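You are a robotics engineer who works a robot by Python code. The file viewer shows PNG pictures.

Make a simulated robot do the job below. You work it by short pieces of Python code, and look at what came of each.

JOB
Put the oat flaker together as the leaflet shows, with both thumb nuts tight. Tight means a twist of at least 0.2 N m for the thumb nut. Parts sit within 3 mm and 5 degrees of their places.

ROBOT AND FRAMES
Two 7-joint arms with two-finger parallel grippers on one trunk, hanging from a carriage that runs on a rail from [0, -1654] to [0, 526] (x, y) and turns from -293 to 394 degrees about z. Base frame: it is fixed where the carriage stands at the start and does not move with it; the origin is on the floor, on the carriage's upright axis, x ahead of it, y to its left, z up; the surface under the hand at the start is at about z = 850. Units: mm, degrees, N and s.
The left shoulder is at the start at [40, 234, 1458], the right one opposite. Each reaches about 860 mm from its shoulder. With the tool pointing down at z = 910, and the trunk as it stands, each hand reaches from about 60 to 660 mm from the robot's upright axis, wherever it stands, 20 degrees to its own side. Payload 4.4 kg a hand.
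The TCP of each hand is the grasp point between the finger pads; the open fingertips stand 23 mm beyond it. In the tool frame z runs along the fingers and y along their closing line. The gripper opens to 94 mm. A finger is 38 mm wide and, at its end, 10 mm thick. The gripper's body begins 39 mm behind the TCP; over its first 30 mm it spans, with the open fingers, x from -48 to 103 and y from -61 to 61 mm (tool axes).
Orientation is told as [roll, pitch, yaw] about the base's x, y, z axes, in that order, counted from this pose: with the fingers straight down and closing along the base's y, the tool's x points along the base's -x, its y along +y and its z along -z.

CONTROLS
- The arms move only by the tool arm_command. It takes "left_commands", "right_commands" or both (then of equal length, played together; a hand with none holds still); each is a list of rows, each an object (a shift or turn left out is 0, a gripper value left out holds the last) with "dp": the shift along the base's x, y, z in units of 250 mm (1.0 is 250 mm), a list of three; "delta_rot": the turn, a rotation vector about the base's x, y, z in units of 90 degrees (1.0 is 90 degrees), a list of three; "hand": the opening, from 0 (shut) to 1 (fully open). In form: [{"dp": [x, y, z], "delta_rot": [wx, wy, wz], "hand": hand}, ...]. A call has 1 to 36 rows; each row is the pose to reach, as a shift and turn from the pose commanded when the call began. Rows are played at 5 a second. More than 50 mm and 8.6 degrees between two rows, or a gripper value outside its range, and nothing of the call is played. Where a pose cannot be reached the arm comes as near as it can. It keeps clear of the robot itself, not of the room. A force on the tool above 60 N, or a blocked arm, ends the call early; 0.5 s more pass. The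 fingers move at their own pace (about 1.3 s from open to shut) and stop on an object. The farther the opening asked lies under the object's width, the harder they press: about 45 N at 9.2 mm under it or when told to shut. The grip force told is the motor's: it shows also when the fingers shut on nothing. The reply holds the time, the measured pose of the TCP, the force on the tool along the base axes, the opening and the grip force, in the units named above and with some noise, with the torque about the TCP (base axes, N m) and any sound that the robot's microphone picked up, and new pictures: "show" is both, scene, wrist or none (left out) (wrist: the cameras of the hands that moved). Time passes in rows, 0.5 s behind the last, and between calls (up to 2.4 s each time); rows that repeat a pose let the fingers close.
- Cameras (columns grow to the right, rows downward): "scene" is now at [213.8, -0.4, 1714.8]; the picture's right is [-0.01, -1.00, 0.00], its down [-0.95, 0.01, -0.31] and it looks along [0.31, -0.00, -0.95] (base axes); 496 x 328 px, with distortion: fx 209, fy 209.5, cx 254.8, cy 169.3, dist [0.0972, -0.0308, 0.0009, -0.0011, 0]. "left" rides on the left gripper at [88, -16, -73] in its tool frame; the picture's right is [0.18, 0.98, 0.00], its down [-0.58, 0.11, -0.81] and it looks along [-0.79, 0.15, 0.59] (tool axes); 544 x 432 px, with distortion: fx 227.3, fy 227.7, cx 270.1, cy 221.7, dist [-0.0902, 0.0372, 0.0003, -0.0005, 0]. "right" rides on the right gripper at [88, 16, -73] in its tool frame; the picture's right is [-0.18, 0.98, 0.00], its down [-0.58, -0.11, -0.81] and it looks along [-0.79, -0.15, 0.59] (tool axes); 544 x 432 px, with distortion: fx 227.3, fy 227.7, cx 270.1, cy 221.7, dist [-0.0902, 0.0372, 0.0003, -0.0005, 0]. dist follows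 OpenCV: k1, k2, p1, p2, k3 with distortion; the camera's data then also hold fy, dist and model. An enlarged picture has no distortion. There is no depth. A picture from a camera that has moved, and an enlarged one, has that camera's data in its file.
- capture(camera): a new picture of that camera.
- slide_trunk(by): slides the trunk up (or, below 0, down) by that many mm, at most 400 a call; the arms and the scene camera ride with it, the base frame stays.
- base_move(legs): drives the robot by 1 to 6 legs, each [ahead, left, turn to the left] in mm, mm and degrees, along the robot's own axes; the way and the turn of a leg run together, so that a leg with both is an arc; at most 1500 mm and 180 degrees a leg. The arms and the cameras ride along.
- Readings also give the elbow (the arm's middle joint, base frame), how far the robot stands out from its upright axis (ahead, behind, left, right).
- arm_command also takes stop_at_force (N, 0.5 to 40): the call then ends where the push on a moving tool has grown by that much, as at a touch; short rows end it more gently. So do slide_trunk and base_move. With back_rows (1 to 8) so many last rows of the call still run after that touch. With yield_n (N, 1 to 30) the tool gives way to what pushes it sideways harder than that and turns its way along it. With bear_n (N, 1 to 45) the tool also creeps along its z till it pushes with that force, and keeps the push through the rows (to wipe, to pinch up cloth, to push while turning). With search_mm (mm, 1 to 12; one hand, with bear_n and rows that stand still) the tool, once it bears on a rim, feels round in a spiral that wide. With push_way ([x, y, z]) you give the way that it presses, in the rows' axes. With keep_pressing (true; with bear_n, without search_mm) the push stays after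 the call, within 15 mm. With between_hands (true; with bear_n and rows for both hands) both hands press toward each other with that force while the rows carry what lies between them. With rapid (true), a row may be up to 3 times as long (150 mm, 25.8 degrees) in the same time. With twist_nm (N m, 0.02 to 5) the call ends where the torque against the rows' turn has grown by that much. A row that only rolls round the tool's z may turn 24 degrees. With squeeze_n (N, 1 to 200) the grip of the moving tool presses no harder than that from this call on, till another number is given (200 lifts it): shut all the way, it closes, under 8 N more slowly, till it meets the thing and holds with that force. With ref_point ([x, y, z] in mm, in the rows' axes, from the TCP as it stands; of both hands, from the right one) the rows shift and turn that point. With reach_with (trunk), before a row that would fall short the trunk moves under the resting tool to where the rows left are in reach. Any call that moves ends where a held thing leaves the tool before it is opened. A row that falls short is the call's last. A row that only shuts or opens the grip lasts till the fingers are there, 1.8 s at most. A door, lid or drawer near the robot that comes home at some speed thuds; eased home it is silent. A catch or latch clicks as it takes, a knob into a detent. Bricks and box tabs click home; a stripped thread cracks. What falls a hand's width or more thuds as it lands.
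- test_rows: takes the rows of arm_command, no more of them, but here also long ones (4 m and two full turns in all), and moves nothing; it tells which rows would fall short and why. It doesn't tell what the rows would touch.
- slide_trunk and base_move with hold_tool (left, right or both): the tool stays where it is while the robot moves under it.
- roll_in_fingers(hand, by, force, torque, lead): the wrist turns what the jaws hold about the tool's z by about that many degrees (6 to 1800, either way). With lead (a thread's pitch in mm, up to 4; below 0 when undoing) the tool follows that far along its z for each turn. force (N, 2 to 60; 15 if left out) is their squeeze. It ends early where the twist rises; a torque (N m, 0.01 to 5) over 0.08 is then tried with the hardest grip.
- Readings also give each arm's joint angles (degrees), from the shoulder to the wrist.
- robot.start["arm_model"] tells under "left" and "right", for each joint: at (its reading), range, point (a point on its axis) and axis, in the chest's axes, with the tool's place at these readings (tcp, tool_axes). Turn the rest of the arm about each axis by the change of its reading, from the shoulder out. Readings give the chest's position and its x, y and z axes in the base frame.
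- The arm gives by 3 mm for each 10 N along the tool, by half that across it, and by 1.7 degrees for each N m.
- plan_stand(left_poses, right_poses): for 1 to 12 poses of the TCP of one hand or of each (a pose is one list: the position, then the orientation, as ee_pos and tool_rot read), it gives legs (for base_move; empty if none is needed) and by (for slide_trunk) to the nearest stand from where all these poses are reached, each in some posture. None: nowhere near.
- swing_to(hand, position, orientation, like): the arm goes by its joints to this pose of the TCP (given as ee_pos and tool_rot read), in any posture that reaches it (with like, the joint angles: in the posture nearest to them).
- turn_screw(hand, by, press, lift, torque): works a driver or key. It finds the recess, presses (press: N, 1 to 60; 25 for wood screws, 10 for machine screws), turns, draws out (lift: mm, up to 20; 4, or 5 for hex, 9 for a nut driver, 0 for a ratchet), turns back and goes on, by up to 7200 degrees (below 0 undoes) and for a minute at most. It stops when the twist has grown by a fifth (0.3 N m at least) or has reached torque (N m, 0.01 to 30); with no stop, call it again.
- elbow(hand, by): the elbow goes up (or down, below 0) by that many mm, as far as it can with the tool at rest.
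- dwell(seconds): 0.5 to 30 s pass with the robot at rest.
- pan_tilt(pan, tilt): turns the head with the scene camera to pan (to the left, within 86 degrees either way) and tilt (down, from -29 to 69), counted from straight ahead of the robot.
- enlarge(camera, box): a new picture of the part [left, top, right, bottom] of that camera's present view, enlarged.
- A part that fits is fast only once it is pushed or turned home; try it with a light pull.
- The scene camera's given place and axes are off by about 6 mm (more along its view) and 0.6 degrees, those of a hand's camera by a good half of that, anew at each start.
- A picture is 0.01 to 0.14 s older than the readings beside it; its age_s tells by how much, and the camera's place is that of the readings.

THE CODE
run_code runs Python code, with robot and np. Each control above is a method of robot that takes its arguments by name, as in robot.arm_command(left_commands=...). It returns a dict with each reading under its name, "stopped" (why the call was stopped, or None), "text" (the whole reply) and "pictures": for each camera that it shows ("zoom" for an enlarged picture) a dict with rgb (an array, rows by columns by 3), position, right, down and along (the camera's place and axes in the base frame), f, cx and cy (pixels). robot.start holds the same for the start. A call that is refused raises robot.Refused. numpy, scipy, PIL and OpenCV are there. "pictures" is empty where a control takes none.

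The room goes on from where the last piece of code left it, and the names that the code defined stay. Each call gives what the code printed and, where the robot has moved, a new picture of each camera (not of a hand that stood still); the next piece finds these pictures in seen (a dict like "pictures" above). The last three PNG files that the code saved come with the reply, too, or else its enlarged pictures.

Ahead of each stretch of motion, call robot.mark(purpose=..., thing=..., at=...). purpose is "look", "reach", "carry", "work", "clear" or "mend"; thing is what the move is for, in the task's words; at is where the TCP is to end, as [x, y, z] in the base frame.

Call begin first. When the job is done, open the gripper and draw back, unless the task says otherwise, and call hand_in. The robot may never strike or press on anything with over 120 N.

Request:
begin()

```text
The code runs in /workdir/runs/start0.
t: 0.0
left_ee_pos: [549.9, 37.2, 1175.4]
left_tool_rot: [0.0, 0.0, 0.0]
left_contact_force: [-0.7, -0.3, 0.6]
left_ft_torque: [0.02, 0.02, 0.0]
left_gripper_width: 93.7
left_gripper_force: 0.0
left_joint angles: [83.9, 17.7, -100.8, 84.7, -94.8, 77.0, -111.9]
left_elbow: [402.5, 321.6, 1408.8]
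right_ee_pos: [389.1, -341.7, 1179.3]
right_tool_rot: [0.0, 0.0, 0.0]
right_contact_force: [0.1, -1.2, 0.5]
right_ft_torque: [-0.05, 0.01, 0.0]
right_gripper_width: 93.8
right_gripper_force: 0.1
right_joint angles: [28.0, 63.5, -37.0, 124.6, -112.7, 98.1, -132.6]
right_elbow: [145.7, -558.5, 1304.6]
trunk travel left (down, up): [-675.0, 95.0]
robot x, y, heading: [-2.2, -2.3, -0.1]
stands out: [600.0, 94.0, 392.0, 644.0]
chest position: [-0.6, 0.3, 1457.9]
chest axes: [[1.0, 0.0, 0.0], [0.0, 1.0, 0.0], [0.0, 0.0, 1.0]]
head pan, tilt: [-0.4, 71.7]
at 0 s; pictures: scene, right, left
```

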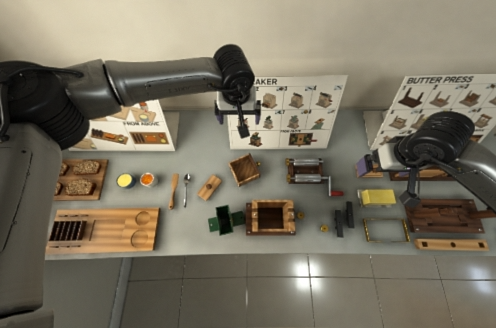

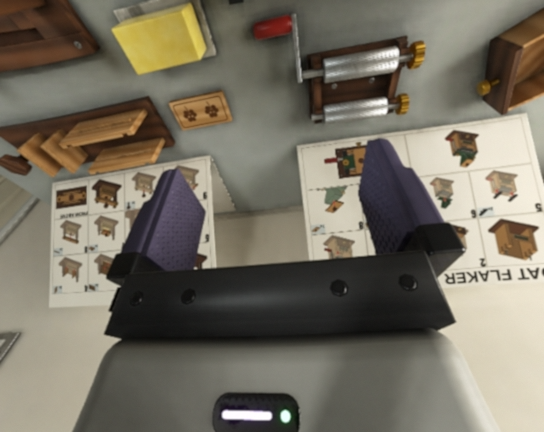

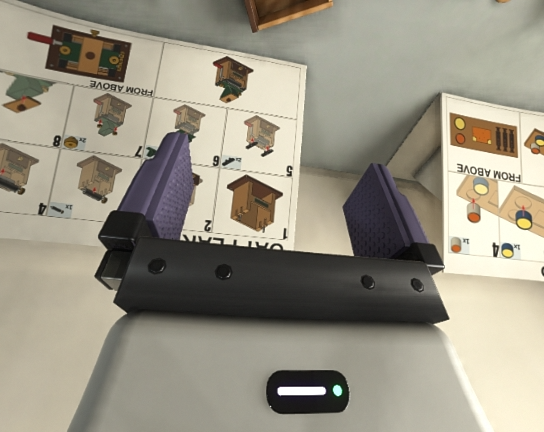

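```python
from PIL import Image
import cv2
print(robot.start.keys())
def save(p,name,scale=1):
    im=Image.fromarray(p['rgb'] if isinstance(p,dict) else p)
    if scale!=1: im=im.resize((int(im.width*scale),int(im.height*scale)),Image.LANCZOS)
    im.save(name)
r=robot.enlarge(camera='scene',box=[220,70,355,160])
print(r['text'])
z=r['pictures']['zoom']; print({k:v for k,v in z.items() if k!='rgb'}, z['rgb'].shape)
save(z,'a.png')
r=robot.enlarge(camera='scene',box=[195,145,365,255])
z=r['pictures']['zoom']; save(z,'b.png')
```

```text
dict_keys(['stopped', 'text', 't', 'left_ee_pos', 'left_tool_rot', 'left_contact_force', 'left_ft_torque', 'left_gripper_width', 'left_gripper_force', 'left_joint angles', 'left_elbow', 'right_ee_pos', 'right_tool_rot', 'right_contact_force', 'right_ft_torque', 'right_gripper_width', 'right_gripper_force', 'right_joint angles', 'right_elbow', 'trunk travel left (down, up)', 'robot x, y, heading', 'stands out', 'chest position', 'chest axes', 'head pan, tilt', 'pictures', 'arm_model'])
3.69 times; it has an f, cx and cy of its own
{'position': array([ 2.1380e+02, -4.0000e-01,  1.7148e+03]), 'right': array([-0.0064, -1.    ,  0.    ]), 'down': array([-0.9496,  0.0061, -0.3133]), 'along': array([ 0.3133, -0.002 , -0.9497]), 'f': 770.5, 'cx': 130.5, 'cy': 358.0, 'age_s': 0.124} (324, 496, 3)
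at 0 s; pictures: a.png, b.png
```

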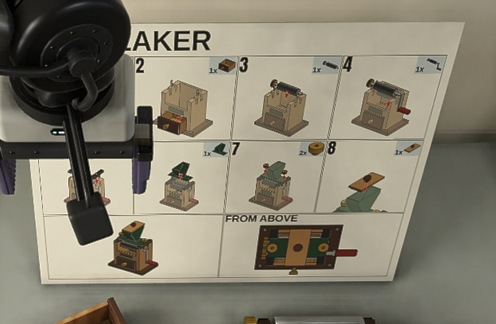

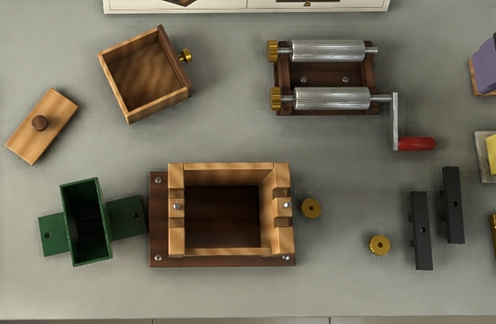

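```python
def zoom(cam,box,name=None,scale=2,rot=False):
    r=robot.enlarge(camera=cam,box=box)
    z=r['pictures']['zoom']
    if name:
        a=z['rgb']
        if rot: a=np.ascontiguousarray(a[::-1,::-1])
        save(a,name,scale)
    return z
zoom('scene',[252,82,312,112],'a.png')
zoom('scene',[290,82,350,112],'b.png')
zoom('scene',[255,105,335,150],'c.png')
```

```text
at 0 s; pictures: a.png, b.png, c.png
```

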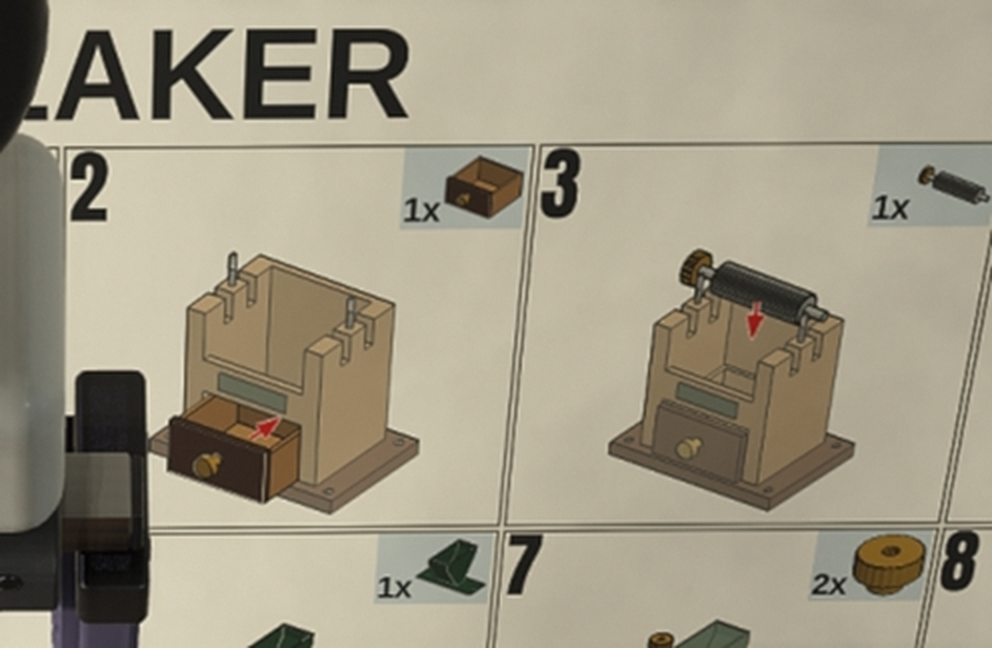

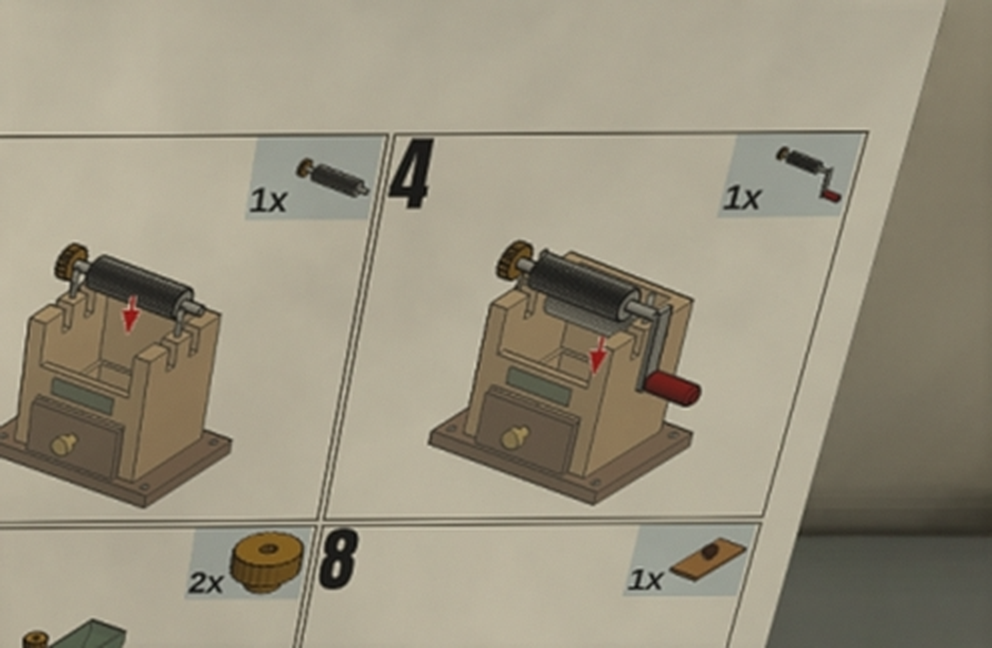

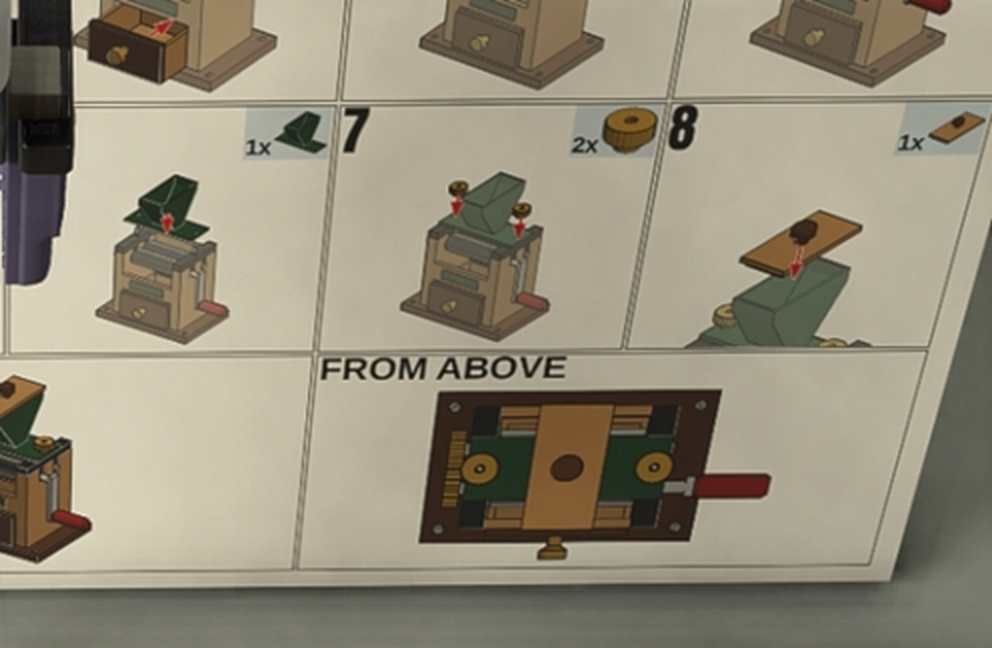

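```python
zoom('left',[150,95,310,245],'a.png',rot=True)
zoom('left',[0,70,160,230],'b.png',rot=True)
zoom('left',[10,10,150,100],'c.png',rot=True)
```

```text
at 0 s; pictures: a.png, b.png, c.png
```

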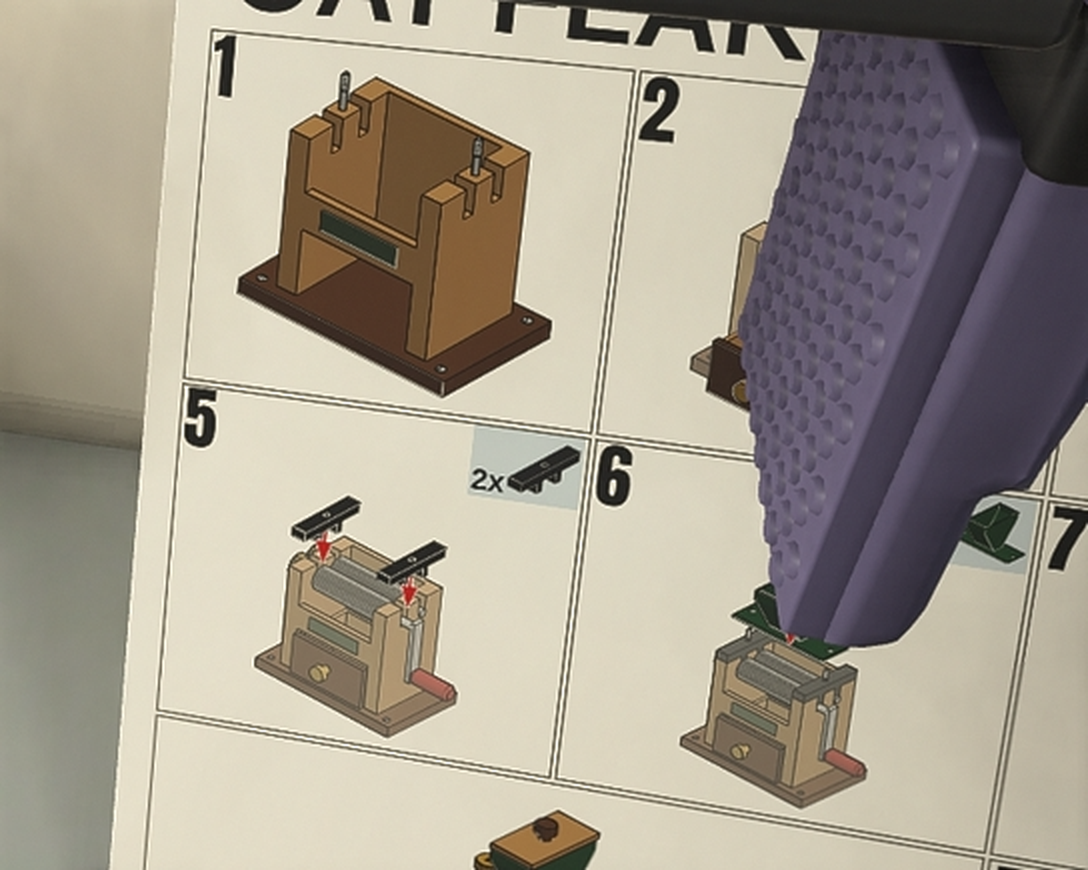

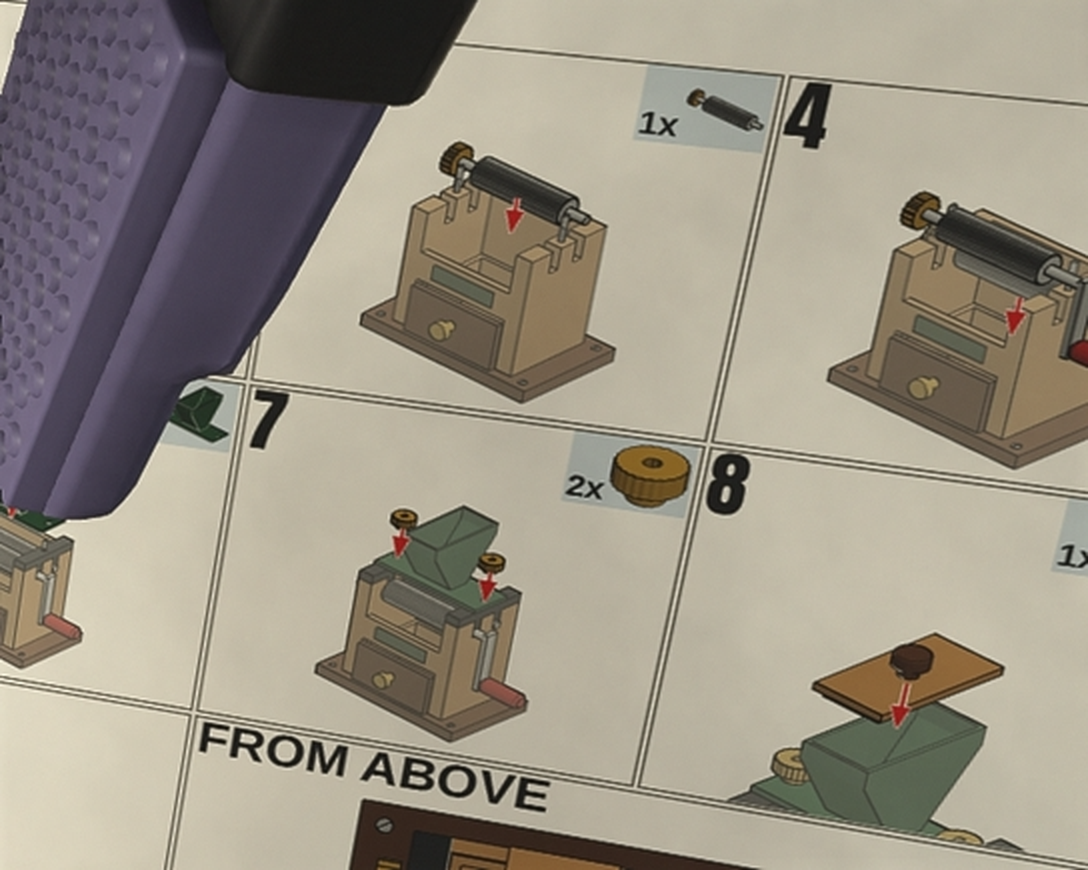

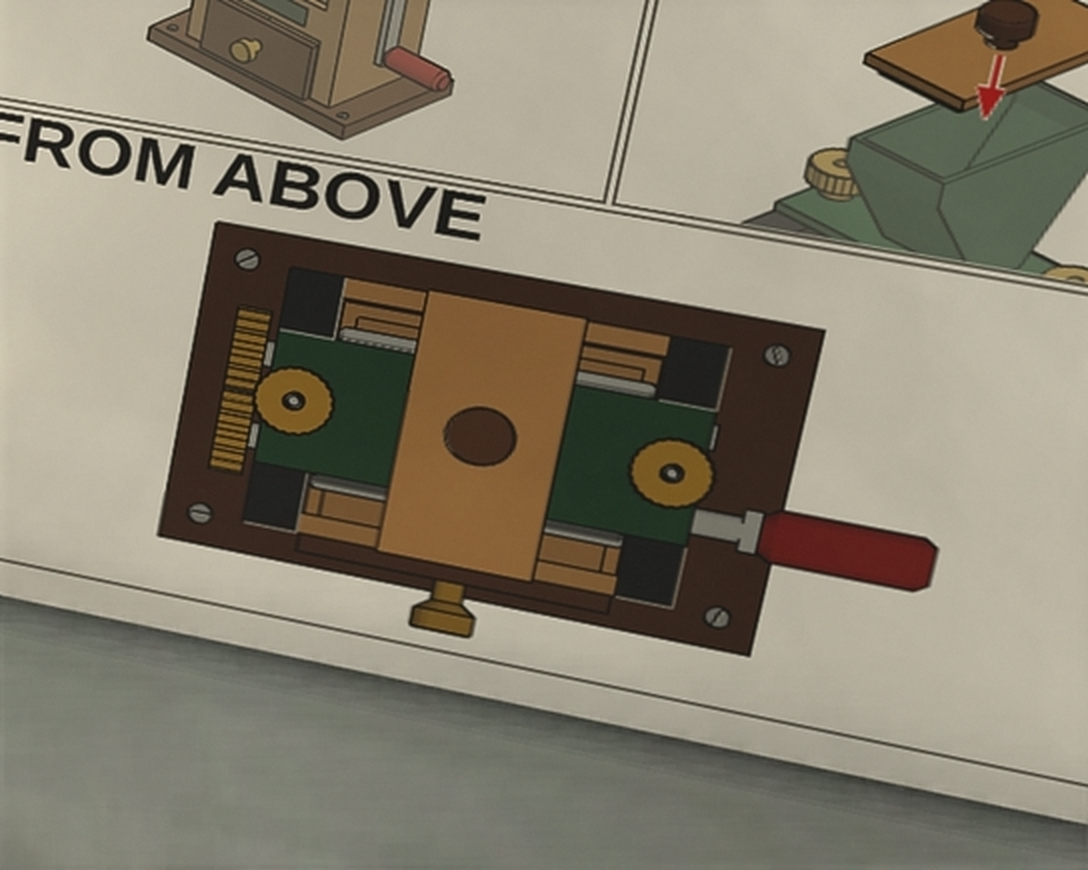

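```python
Z={}
Z['frame']=zoom('scene',[240,192,310,242],'a.png')
Z['roll']=zoom('scene',[280,150,350,202],'b.png')
Z['drawer']=zoom('scene',[192,148,268,204],'c.png')
for k,z in Z.items(): print(k,{a:b for a,b in z.items() if a!='rgb'},z['rgb'].shape)
```

```text
frame {'position': array([ 2.1380e+02, -4.0000e-01,  1.7148e+03]), 'right': array([-0.0064, -1.    ,  0.    ]), 'down': array([-0.9496,  0.0061, -0.3133]), 'along': array([ 0.3133, -0.002 , -0.9497]), 'f': 1377.6, 'cx': 115.6, 'cy': -148.1, 'age_s': 0.124} (324, 496, 3)
roll {'position': array([ 2.1380e+02, -4.0000e-01,  1.7148e+03]), 'right': array([-0.0064, -1.    ,  0.    ]), 'down': array([-0.9496,  0.0061, -0.3133]), 'along': array([ 0.3133, -0.002 , -0.9497]), 'f': 1311.8, 'cx': -124.7, 'cy': 120.3, 'age_s': 0.124} (324, 496, 3)
drawer {'position': array([ 2.1380e+02, -4.0000e-01,  1.7148e+03]), 'right': array([-0.0064, -1.    ,  0.    ]), 'down': array([-0.9496,  0.0061, -0.3133]), 'along': array([ 0.3133, -0.002 , -0.9497]), 'f': 1216.2, 'cx': 390.3, 'cy': 123.6, 'age_s': 0.124} (324, 496, 3)
at 0 s; pictures: a.png, b.png, c.png
```

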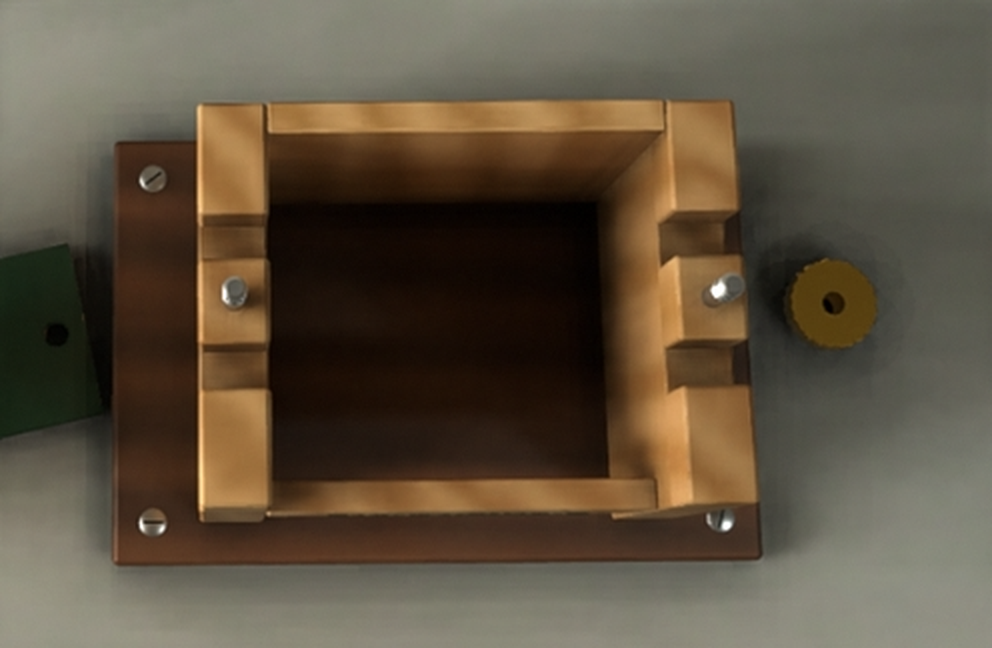

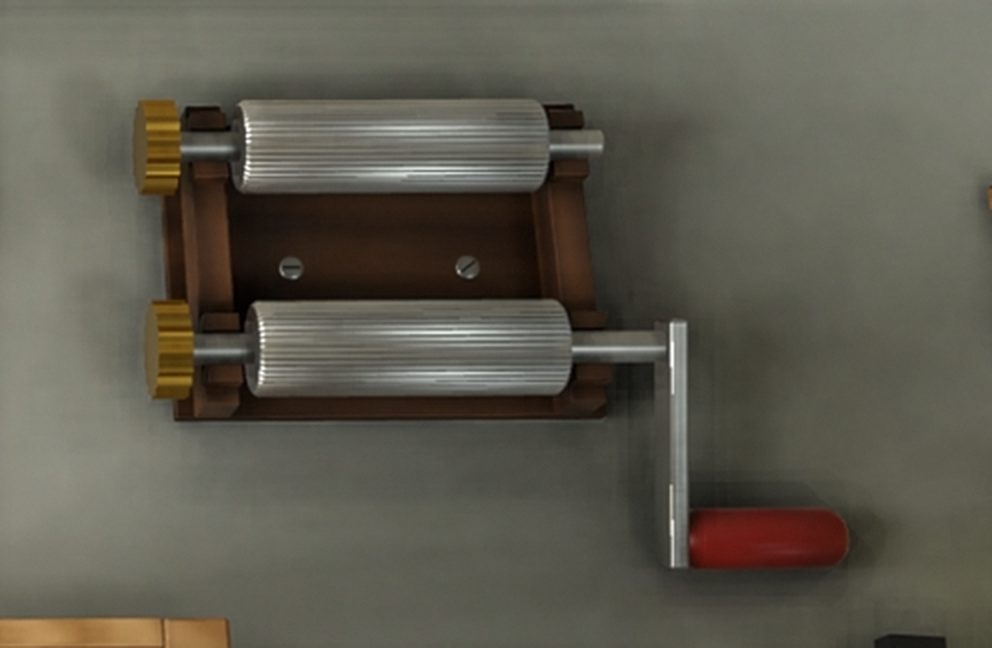

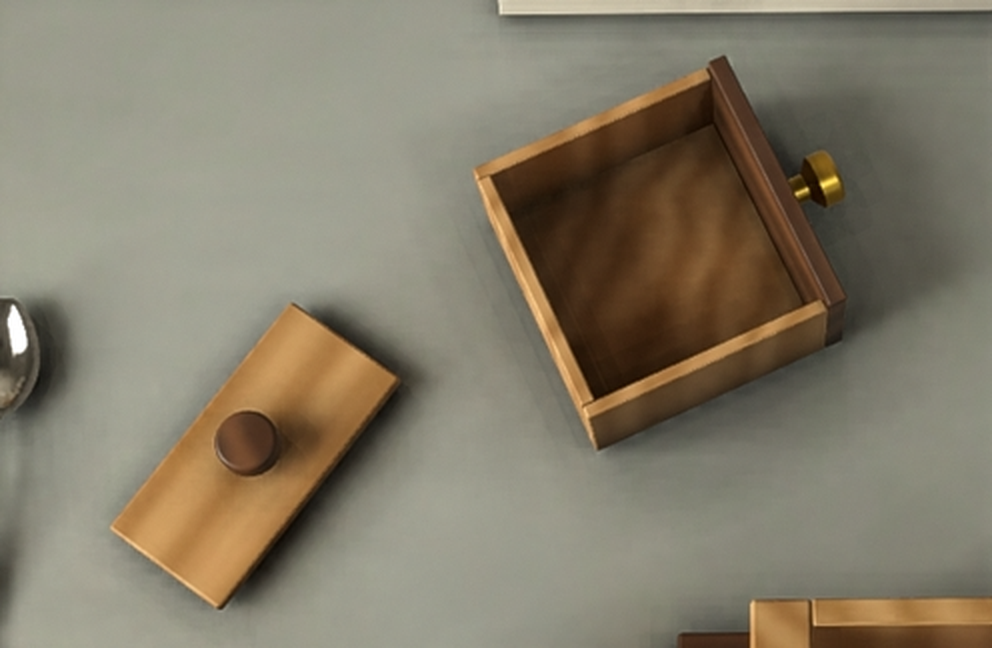

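```python
Z['hop']=zoom('scene',[196,196,256,242],'a.png')
Z['bars']=zoom('scene',[294,194,364,242],'b.png')
zoom('left',[195,45,265,115],'c.png',rot=True)
for k,z in Z.items(): print(k,{a:b for a,b in z.items() if a!='rgb'},z['rgb'].shape)
```

```text
frame {'position': array([ 2.1380e+02, -4.0000e-01,  1.7148e+03]), 'right': array([-0.0064, -1.    ,  0.    ]), 'down': array([-0.9496,  0.0061, -0.3133]), 'along': array([ 0.3133, -0.002 , -0.9497]), 'f': 1377.6, 'cx': 115.6, 'cy': -148.1, 'age_s': 0.124} (324, 496, 3)
roll {'position': array([ 2.1380e+02, -4.0000e-01,  1.7148e+03]), 'right': array([-0.0064, -1.    ,  0.    ]), 'down': array([-0.9496,  0.0061, -0.3133]), 'along': array([ 0.3133, -0.002 , -0.9497]), 'f': 1311.8, 'cx': -124.7, 'cy': 120.3, 'age_s': 0.124} (324, 496, 3)
drawer {'position': array([ 2.1380e+02, -4.0000e-01,  1.7148e+03]), 'right': array([-0.0064, -1.    ,  0.    ]), 'down': array([-0.9496,  0.0061, -0.3133]), 'along': array([ 0.3133, -0.002 , -0.9497]), 'f': 1216.2, 'cx': 390.3, 'cy': 123.6, 'age_s': 0.124} (324, 496, 3)
hop {'position': array([ 2.1380e+02, -4.0000e-01,  1.7148e+03]), 'right': array([-0.0064, -1.    ,  0.    ]), 'down': array([-0.9496,  0.0061, -0.3133]), 'along': array([ 0.3133, -0.002 , -0.9497]), 'f': 1496.2, 'cx': 451.9, 'cy': -188.7, 'age_s': 0.124} (324, 496, 3)
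bars {'position': array([ 2.1380e+02, -4.0000e-01,  1.7148e+03]), 'right': array([-0.0064, -1.    ,  0.    ]), 'down': array([-0.9496,  0.0061, -0.3133]), 'along': array([ 0.3133, -0.002 , -0.9497]), 'f': 1428.4, 'cx': -249.1, 'cy': -164.4, 'age_s': 0.124} (324, 496, 3)
at 0 s; pictures: a.png, b.png, c.png
```

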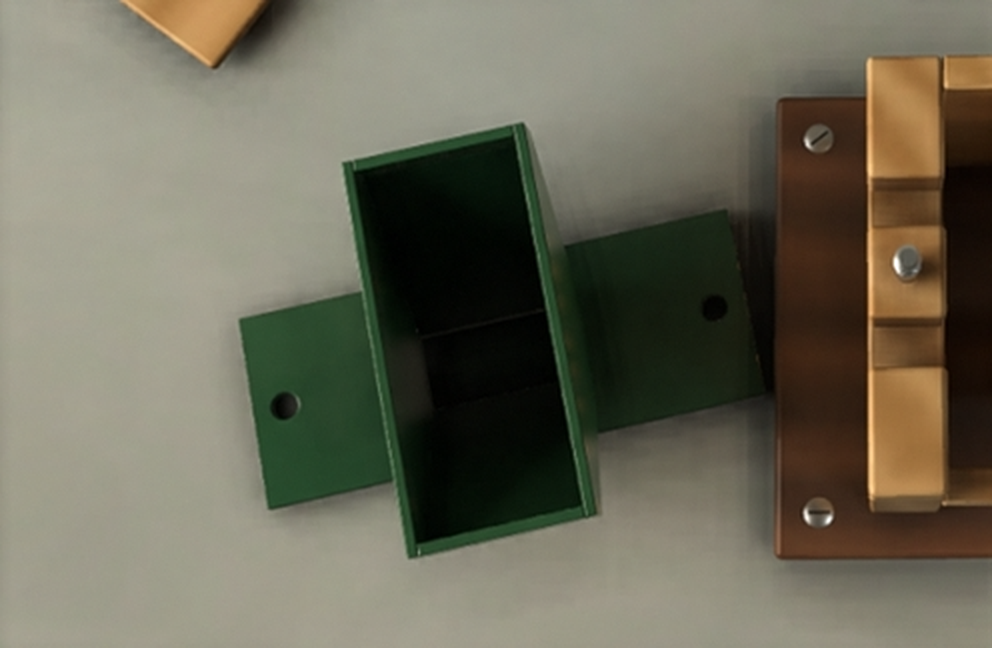

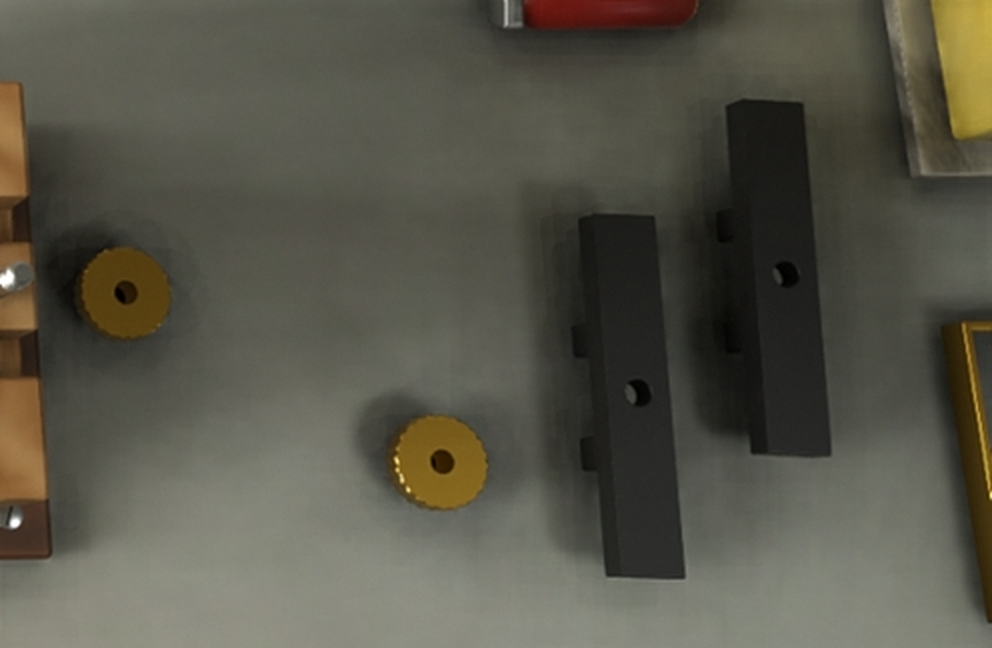

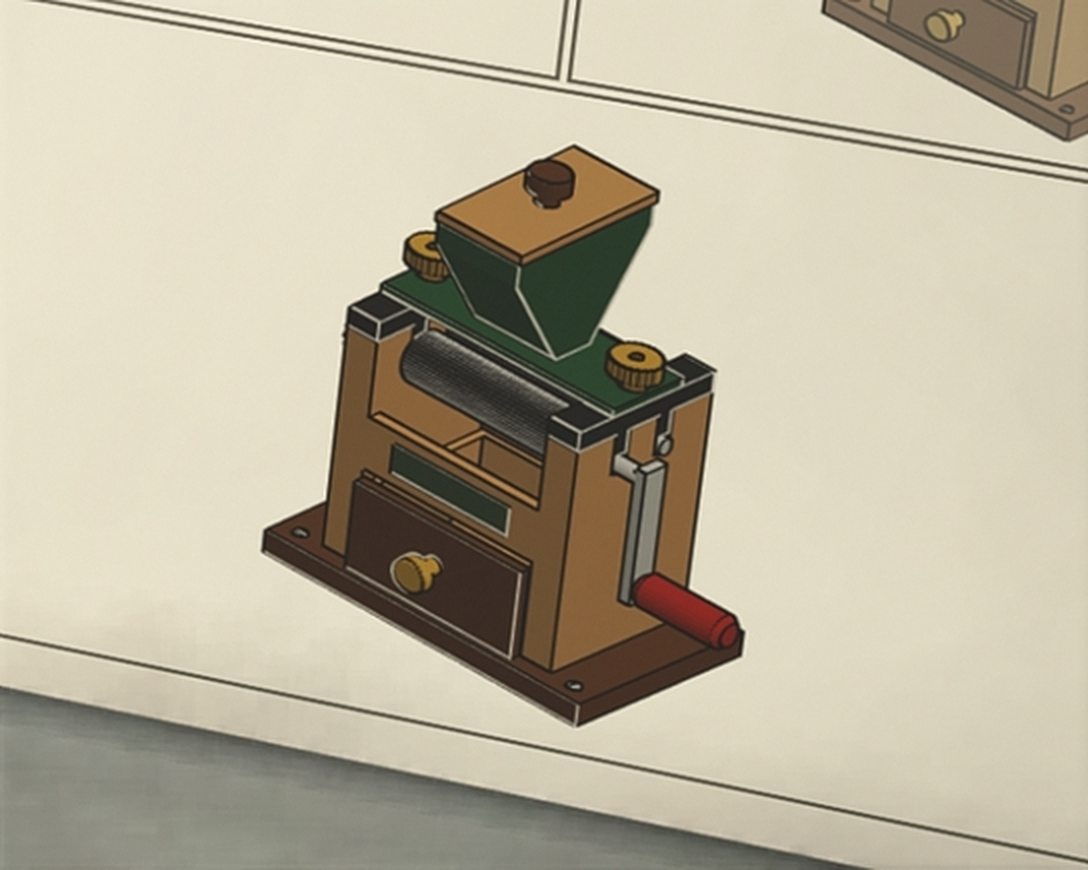

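```python
Z['R_roll']=zoom('right',[245,0,435,150],'a.png')
Z['R_dr']=zoom('right',[440,0,544,125],'b.png')
Z['L_dr']=zoom('left',[235,0,345,60],'c.png')
for k in ['R_roll','R_dr','L_dr']:
    z=Z[k]; print(k,{a:b for a,b in z.items() if a!='rgb'},z['rgb'].shape)
print(robot.start['arm_model'])
```

```text
R_roll {'position': array([ 301.2, -325.4, 1252.4]), 'right': array([ 0.1853,  0.9827, -0.0012]), 'down': array([ 0.5816, -0.1087,  0.8062]), 'along': array([ 0.7921, -0.1501, -0.5916]), 'f': 610.2, 'cx': 72.9, 'cy': 629.1, 'age_s': 0.105} (435, 544, 3)
R_dr {'position': array([ 301.2, -325.4, 1252.4]), 'right': array([ 0.1853,  0.9827, -0.0012]), 'down': array([ 0.5816, -0.1087,  0.8062]), 'along': array([ 0.7921, -0.1501, -0.5916]), 'f': 751.7, 'cx': -431.5, 'cy': 769.3, 'age_s': 0.105} (435, 544, 3)
L_dr {'position': array([ 462.2,   21. , 1247.1]), 'right': array([-1.84e-01,  9.83e-01, -1.00e-04]), 'down': array([0.5805, 0.1088, 0.8069]), 'along': array([ 0.7932,  0.1484, -0.5907]), 'f': 1062.2, 'cx': 172.6, 'cy': 1102.5, 'age_s': 0.113} (435, 544, 3)
{'left': {'at': [83.91, 17.7, -100.76, 84.73, -94.75, 76.95, -111.87], 'range': [[-66.0, 170.0], [-23.0, 147.0], [-147.0, 147.0], [2.0, 144.0], [-164.0, 164.0], [-115.0, 115.0], [-172.0, 172.0]], 'point': [[40.0, 161.4, 0.0], [40.0, 234.3, 0.0], [146.4, 268.5, -11.3], [403.4, 318.9, -44.6], [469.9, 236.9, -70.7], [550.3, 36.8, -120.6], [550.3, 36.8, -175.6]], 'axis': [[0.0, -1.0, 0.0], [0.1061, 0.0, 0.9944], [-0.9473, -0.304, 0.1011], [-0.1607, 0.1779, -0.9708], [-0.363, 0.904, 0.2257], [0.928, 0.3726, 0.0], [0.0, 0.0, 1.0]], 'slides': [False, False, False, False, False, False, False], 'tcp': [550.3, 36.8, -282.6], 'tool_axes': [[-1.0, -0.0002, 0.0], [-0.0002, 1.0, 0.0], [0.0, 0.0, -1.0]]}, 'right': {'at': [27.96, 63.49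, -36.95, 124.61, -112.67, 98.13, -132.57], 'range': [[-66.0, 170.0], [-23.0, 147.0], [-147.0, 147.0], [2.0, 144.0], [-164.0, 164.0], [-115.0, 115.0], [-172.0, 172.0]], 'point': [[40.0, -161.4, 0.0], [40.0, -234.4, 0.0], [63.5, -334.9, -44.3], [148.3, -561.1, -150.8], [240.5, -503.4, -148.0], [388.7, -342.0, -116.7], [388.7, -342.0, -171.7]], 'axis': [[0.0, -1.0, 0.0], [-0.8832, 0.0, -0.4689], [0.2093, -0.8949, -0.3942], [0.1956, -0.3567, 0.9135], [0.6696, 0.7291, 0.1413], [-0.7365, 0.6764, 0.0], [-0.0001, -0.0001, -1.0]], 'slides': [False, False, False, False, False, False, False], 'tcp': [388.7, -342.0, -278.7], 'tool_axes': [[-1.0, -0.0001, 0.0001], [-0.0001, 1.0, -0.0001], [-0.0001, -0.0001, -1.0]]}}
at 0 s; pictures: a.png, b.png, c.png
```

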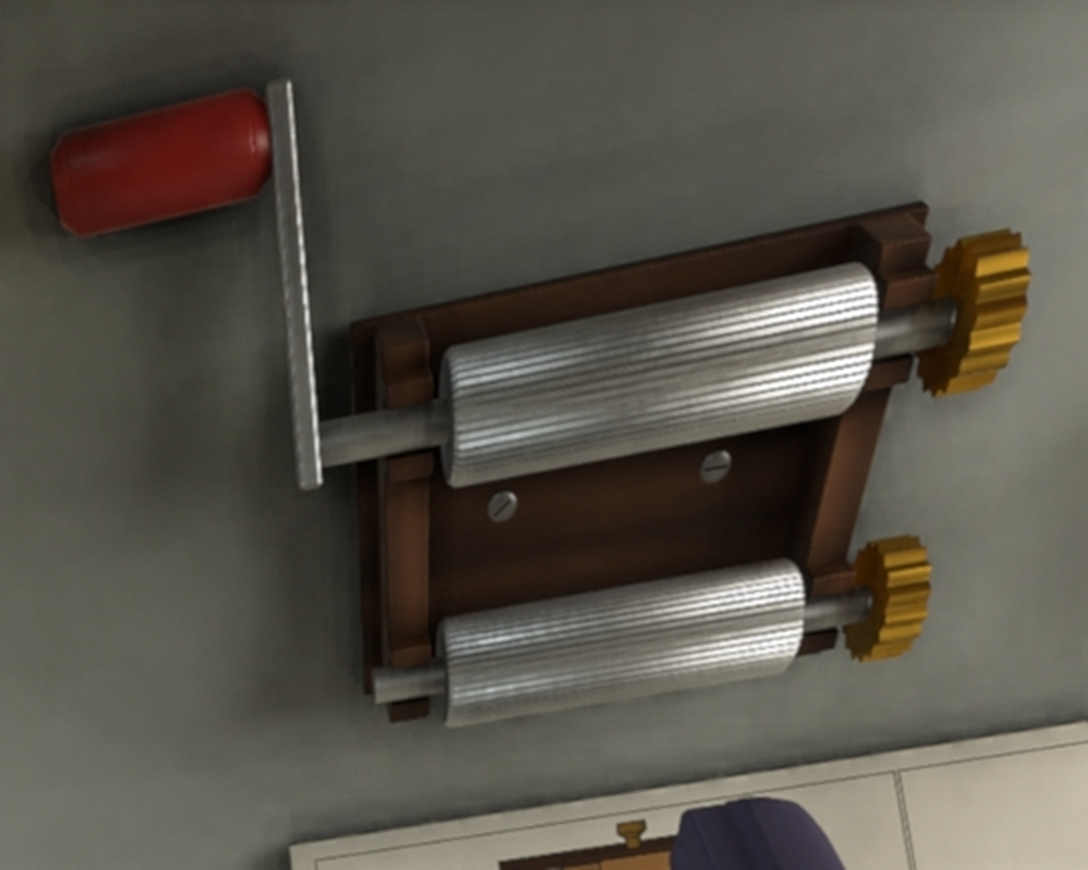

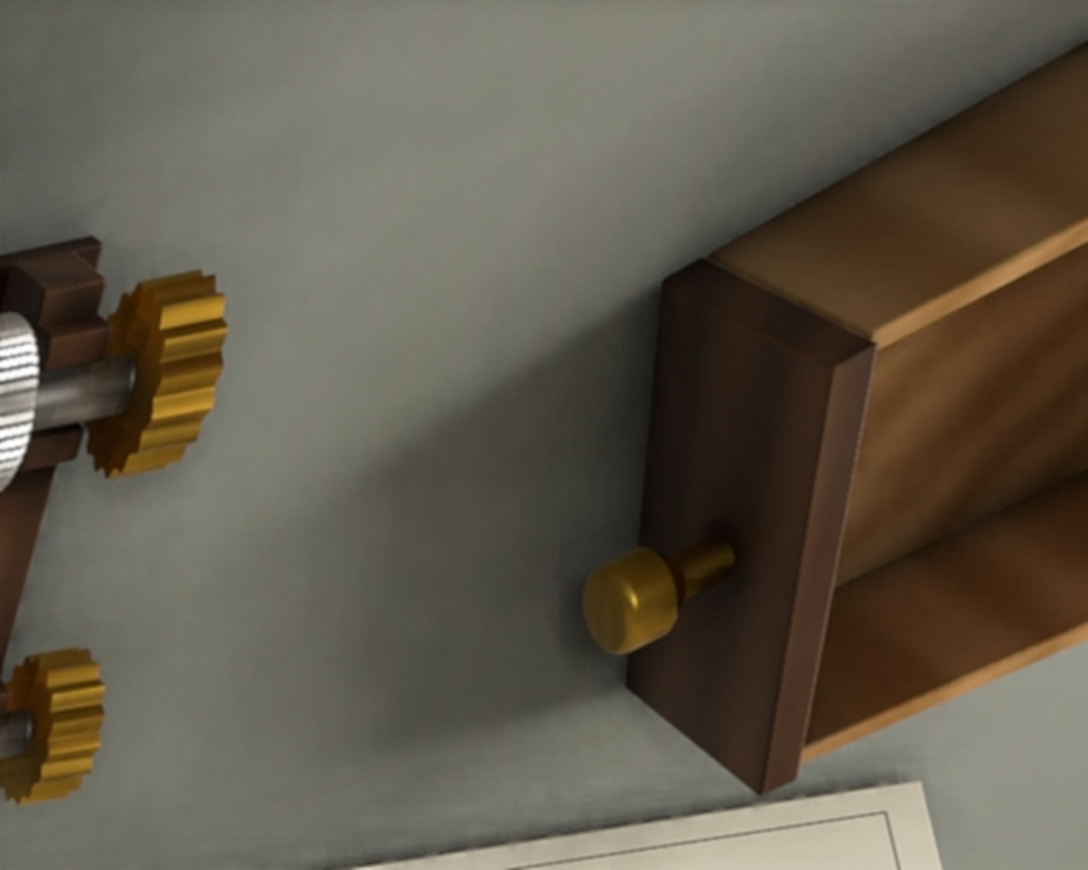

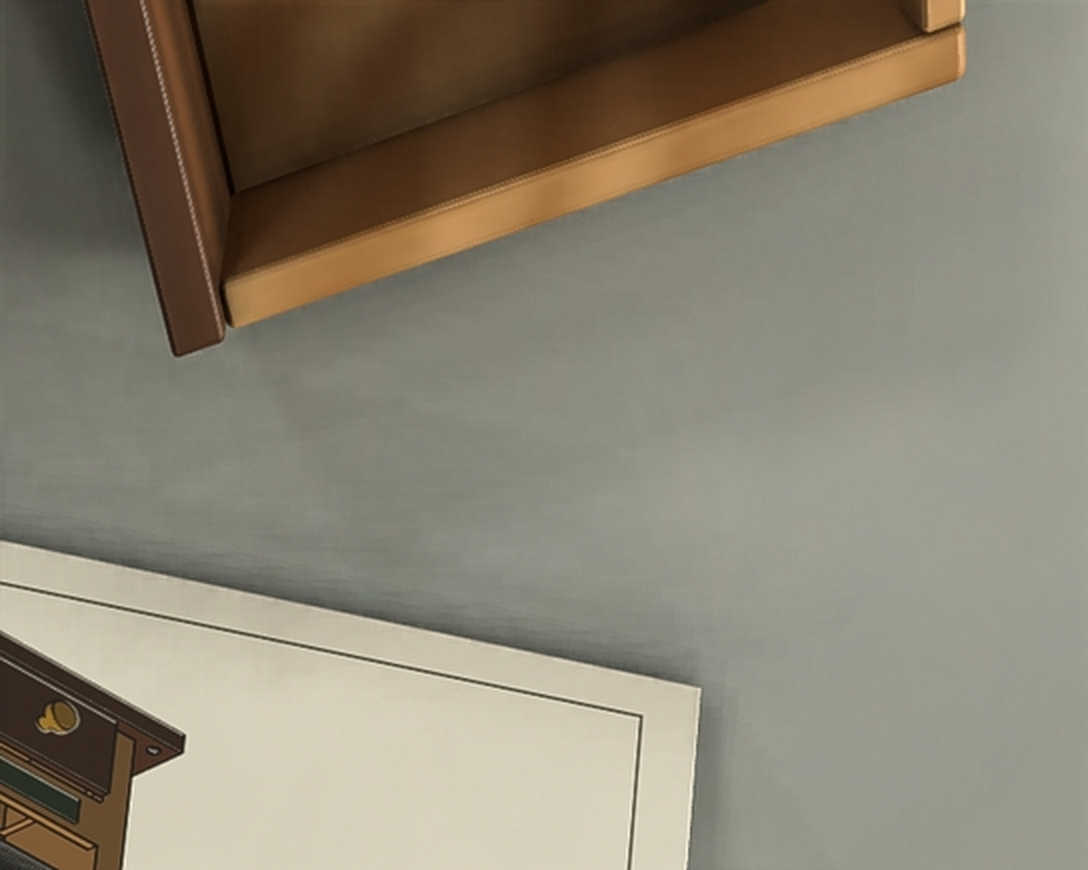

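```python
np.set_printoptions(precision=1,suppress=True)
def ray(z,u,v,s=2):
    u=(u+0.5)/s-0.5; v=(v+0.5)/s-0.5
    d=np.array(z['along'])+np.array(z['right'])*(u-z['cx'])/z['f']+np.array(z['down'])*(v-z['cy'])/z['f']
    return np.array(z['position'],float),d/np.linalg.norm(d)
def onz(z,u,v,h,s=2):
    o,d=ray(z,u,v,s); return o+d*(h-o[2])/d[2]
def tri(*obs):
    A=np.zeros((3,3));b=np.zeros(3);R=[]
    for z,u,v in obs:
        o,d=ray(z,u,v);M=np.eye(3)-np.outer(d,d);A+=M;b+=M@o;R.append((o,M))
    p=np.linalg.solve(A,b)
    return p,[round(float(np.linalg.norm(M@(p-o))),1) for o,M in R]
def proj(z,p,s=2):
    q=np.array(p,float)-z['position'];w=q@z['along']
    return np.array([((q@z['right'])/w*z['f']+z['cx']+0.5)*s-0.5,((q@z['down'])/w*z['f']+z['cy']+0.5)*s-0.5])
print('screw1',tri((Z['roll'],291,268),(Z['R_roll'],715,466)))
print('screw2',tri((Z['roll'],468,267),(Z['R_roll'],502,506)))
print('cradle corner',tri((Z['roll'],176,419),(Z['R_roll'],924,203)))
print('cradle corner',tri((Z['roll'],605,417),(Z['R_roll'],351,324)))
print('axle end',tri((Z['roll'],603,141),(Z['R_roll'],374,685)))
print('crank top',tri((Z['roll'],679,321),(Z['R_roll'],312,487)))
print('crank end',tri((Z['roll'],679,567),(Z['R_roll'],281,82)))
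print('dr front top far',tri((Z['drawer'],724,56),(Z['L_dr'],175,356),(Z['R_dr'],761,794)))
print('dr front top far in',tri((Z['drawer'],710,63),(Z['L_dr'],222,340),(Z['R_dr'],796,778)))
print('dr front top near',tri((Z['drawer'],846,299),(Z['R_dr'],835,366)))
print('dr front bot near',tri((Z['drawer'],841,340),(Z['R_dr'],664,282)))
print('dr back far top',tri((Z['drawer'],475,169),(Z['L_dr'],964,76)))
print('leaflet corner',tri((Z['drawer'],499,14),(Z['L_dr'],700,688),(Z['R_dr'],920,783)))
print('knob',tri((Z['drawer'],824,179),(Z['R_dr'],632,600)))
```

```text
screw1 (array([ 485.8, -188.5,  847.9]), [2.9, 2.9])
screw2 (array([ 486.1, -250.1,  846.4]), [3.1, 3.1])
cradle corner (array([ 432.3, -146.1,  847. ]), [3.0, 3.0])
cradle corner (array([ 432.1, -292.7,  844.8]), [3.5, 3.5])
axle end (array([ 523.6, -293.3,  869.1]), [3.7, 3.7])
crank top (array([ 456.2, -308.5,  880.3]), [3.0, 3.0])
crank end (array([ 377.1, -307.2,  859.9]), [3.6, 3.6])
dr front top far (array([548.3,  15.4, 904.1]), [5.9, 5.8, 1.7])
dr front top far in (array([545.6,  20.8, 904.2]), [5.8, 5.7, 1.6])
dr front top near (array([461.2, -24.4, 900.4]), [2.1, 2.1])
dr front bot near (array([462. , -24. , 845.7]), [2.2, 2.2])
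dr back far top (array([499.5,  98.7, 931. ]), [4.4, 4.4])
leaflet corner (array([586.4, 102.2, 854.8]), [6.6, 7.3, 1.9])
knob (array([514.7, -17.5, 875.3]), [2.4, 2.4])
at 0 s; pictures: none, as the robot has not moved
```

```python
F=Z['frame']
def vert(z,bot,top,h0):
    p=onz(z,*bot,h0); o,d=ray(z,*top)
    t=((p-o)[:2]@d[:2])/(d[:2]@d[:2]); q=o+t*d
    return p,q
for n,uv in dict(bl=(114,563),br=(761,556),tl=(116,143),s1=(152,178),s2=(152,522),s3=(720,519)).items(): print(n,onz(F,*uv,858))
print(vert(F,(598,202),(665,131),858))
for h in (965,975):
  print(h)
  for n,uv in dict(tl=(198,104),tr=(733,101),br=(757,502),bl=(201,511),inl=(267,133),inr=(665,131),studL=(234,297),studR=(714,295),sl1=(230,214),sl2=(230,259),sl3=(230,344),sl4=(230,389),sr1=(700,211),sr2=(710,256),sr3=(715,341),sr4=(720,387)).items(): print('  ',n,onz(F,*uv,h))
D=Z['drawer']
print(vert(D,(597,449),(585,405),850))
for n,uv in dict(a=(724,56),b=(710,63),c=(846,299),d=(831,306),e=(475,169),f=(587,416)).items(): print(n,onz(D,*uv,902))
for n,uv in dict(a=(293,303),b=(400,378),c=(219,607),d=(111,527)).items(): print('lid',n,onz(D,*uv,858))
H=Z['hop']
for n,uv in dict(a=(240,319),b=(268,508),c=(726,210),d=(764,394),h1=(285,406),h2=(714,307)).items(): print('hop',n,onz(H,*uv,854))
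for h in (910,920):
  for n,uv in dict(a=(343,163),b=(524,123),c=(596,515),d=(409,557)).items(): print('hoptop',n,onz(H,*uv,h))
B=Z['bars']
for n,uv in dict(n1=(125,292),n2=(442,461),b1=(638,393),b2=(786,273),b1a=(595,213),b1b=(654,215),b1c=(685,578),b1d=(620,576),b2a=(743,99),b2b=(802,102),b2c=(830,457),b2d=(768,454)).items(): print('bars',n,onz(B,*uv,868))
Z['fL']=zoom('scene',[244,197,274,238],'a.png')
Z['fR']=zoom('scene',[276,197,306,238],'b.png')
Z['all']=zoom('scene',[180,140,380,270],'c.png')
```

```text
bl [228.2  34.5 858. ]
br [ 229.  -157.8  858. ]
tl [353.   34.7 858. ]
s1 [342.1  23.5 858. ]
s2 [239.8  23.2 858. ]
s3 [ 239.6 -146.2  858. ]
(array([ 333.8, -114.4,  858. ]), array([ 333.3, -114.9,  993. ]))
965
   tl [346.1   8.  965. ]
   tr [ 346.  -138.4  965. ]
   br [ 240.6 -138.   965. ]
   bl [239.2   7.5 965. ]
   inl [338.1 -10.8 965. ]
   inr [ 337.9 -119.3  965. ]
   studL [294.2  -1.5 965. ]
   studR [ 293.9 -130.   965. ]
   sl1 [316.2  -0.6 965. ]
   sl2 [304.2  -0.5 965. ]
   sl3 [281.9  -0.4 965. ]
   sl4 [270.2  -0.3 965. ]
   sr1 [ 316.2 -127.6  965. ]
   sr2 [ 304.2 -129.5  965. ]
   sr3 [ 281.8 -129.5  965. ]
   sr4 [ 269.9 -130.1  965. ]
975
   tl [344.4   7.9 975. ]
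   tr [ 344.2 -136.5  975. ]
   br [ 240.2 -136.1  975. ]
   bl [238.9   7.4 975. ]
   inl [336.4 -10.7 975. ]
   inr [ 336.3 -117.7  975. ]
   studL [293.1  -1.5 975. ]
   studR [ 292.8 -128.3  975. ]
   sl1 [314.8  -0.6 975. ]
   sl2 [303.   -0.5 975. ]
   sl3 [281.   -0.4 975. ]
   sl4 [269.5  -0.3 975. ]
   sr1 [ 314.8 -125.9  975. ]
   sr2 [ 303.  -127.8  975. ]
   sr3 [ 280.9 -127.8  975. ]
   sr4 [ 269.2 -128.4  975. ]
(array([422.3,  65.4, 850. ]), array([422.4,  64.9, 913.1]))
a [555.  18. 902.]
b [552.3  23.1 902. ]
c [462.9 -24.7 902. ]
d [460.4 -19.4 902. ]
e [512.1 106.6 902. ]
f [421.4  65.1 902. ]
lid a [476.2 177.6 858. ]
lid b [447.3 137.  858. ]
lid c [363.9 197.5 858. ]
lid d [392.9 237.9 858. ]
hop a [292.8 186.  854. ]
hop b [241.8 175.  854. ]
hop c [322.3  49.6 854. ]
hop d [271.4  38.4 854. ]
hop h1 [269.  171.9 854. ]
hop h2 [295.3  52.7 854. ]
hoptop a [328.3 148.9 910. ]
hoptop b [338.7 100.9 910. ]
hoptop c [237.7  79.  910. ]
hoptop d [227.6 126.7 910. ]
hoptop a [326.9 147.1 920. ]
hoptop b [337.1  99.6 920. ]
hoptop c [237.4  78.  920. ]
hoptop d [227.5 125.1 920. ]
bars n1 [ 301.8 -182.3  868. ]
bars n2 [ 253.7 -269.5  868. ]
bars b1 [ 272.2 -328.   868. ]
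bars b2 [ 306.  -375.6  868. ]
bars b1a [ 323.7 -322.1  868. ]
bars b1b [ 323.  -339.3  868. ]
bars b1c [ 221.4 -334.6  868. ]
bars b1d [ 222.  -316.3  868. ]
bars b2a [ 357.  -370.4  868. ]
bars b2b [ 356.  -387.8  868. ]
bars b2c [ 254.1 -380.6  868. ]
bars b2d [ 255. -363.  868.]
at 0 s; pictures: a.png, b.png, c.png
```

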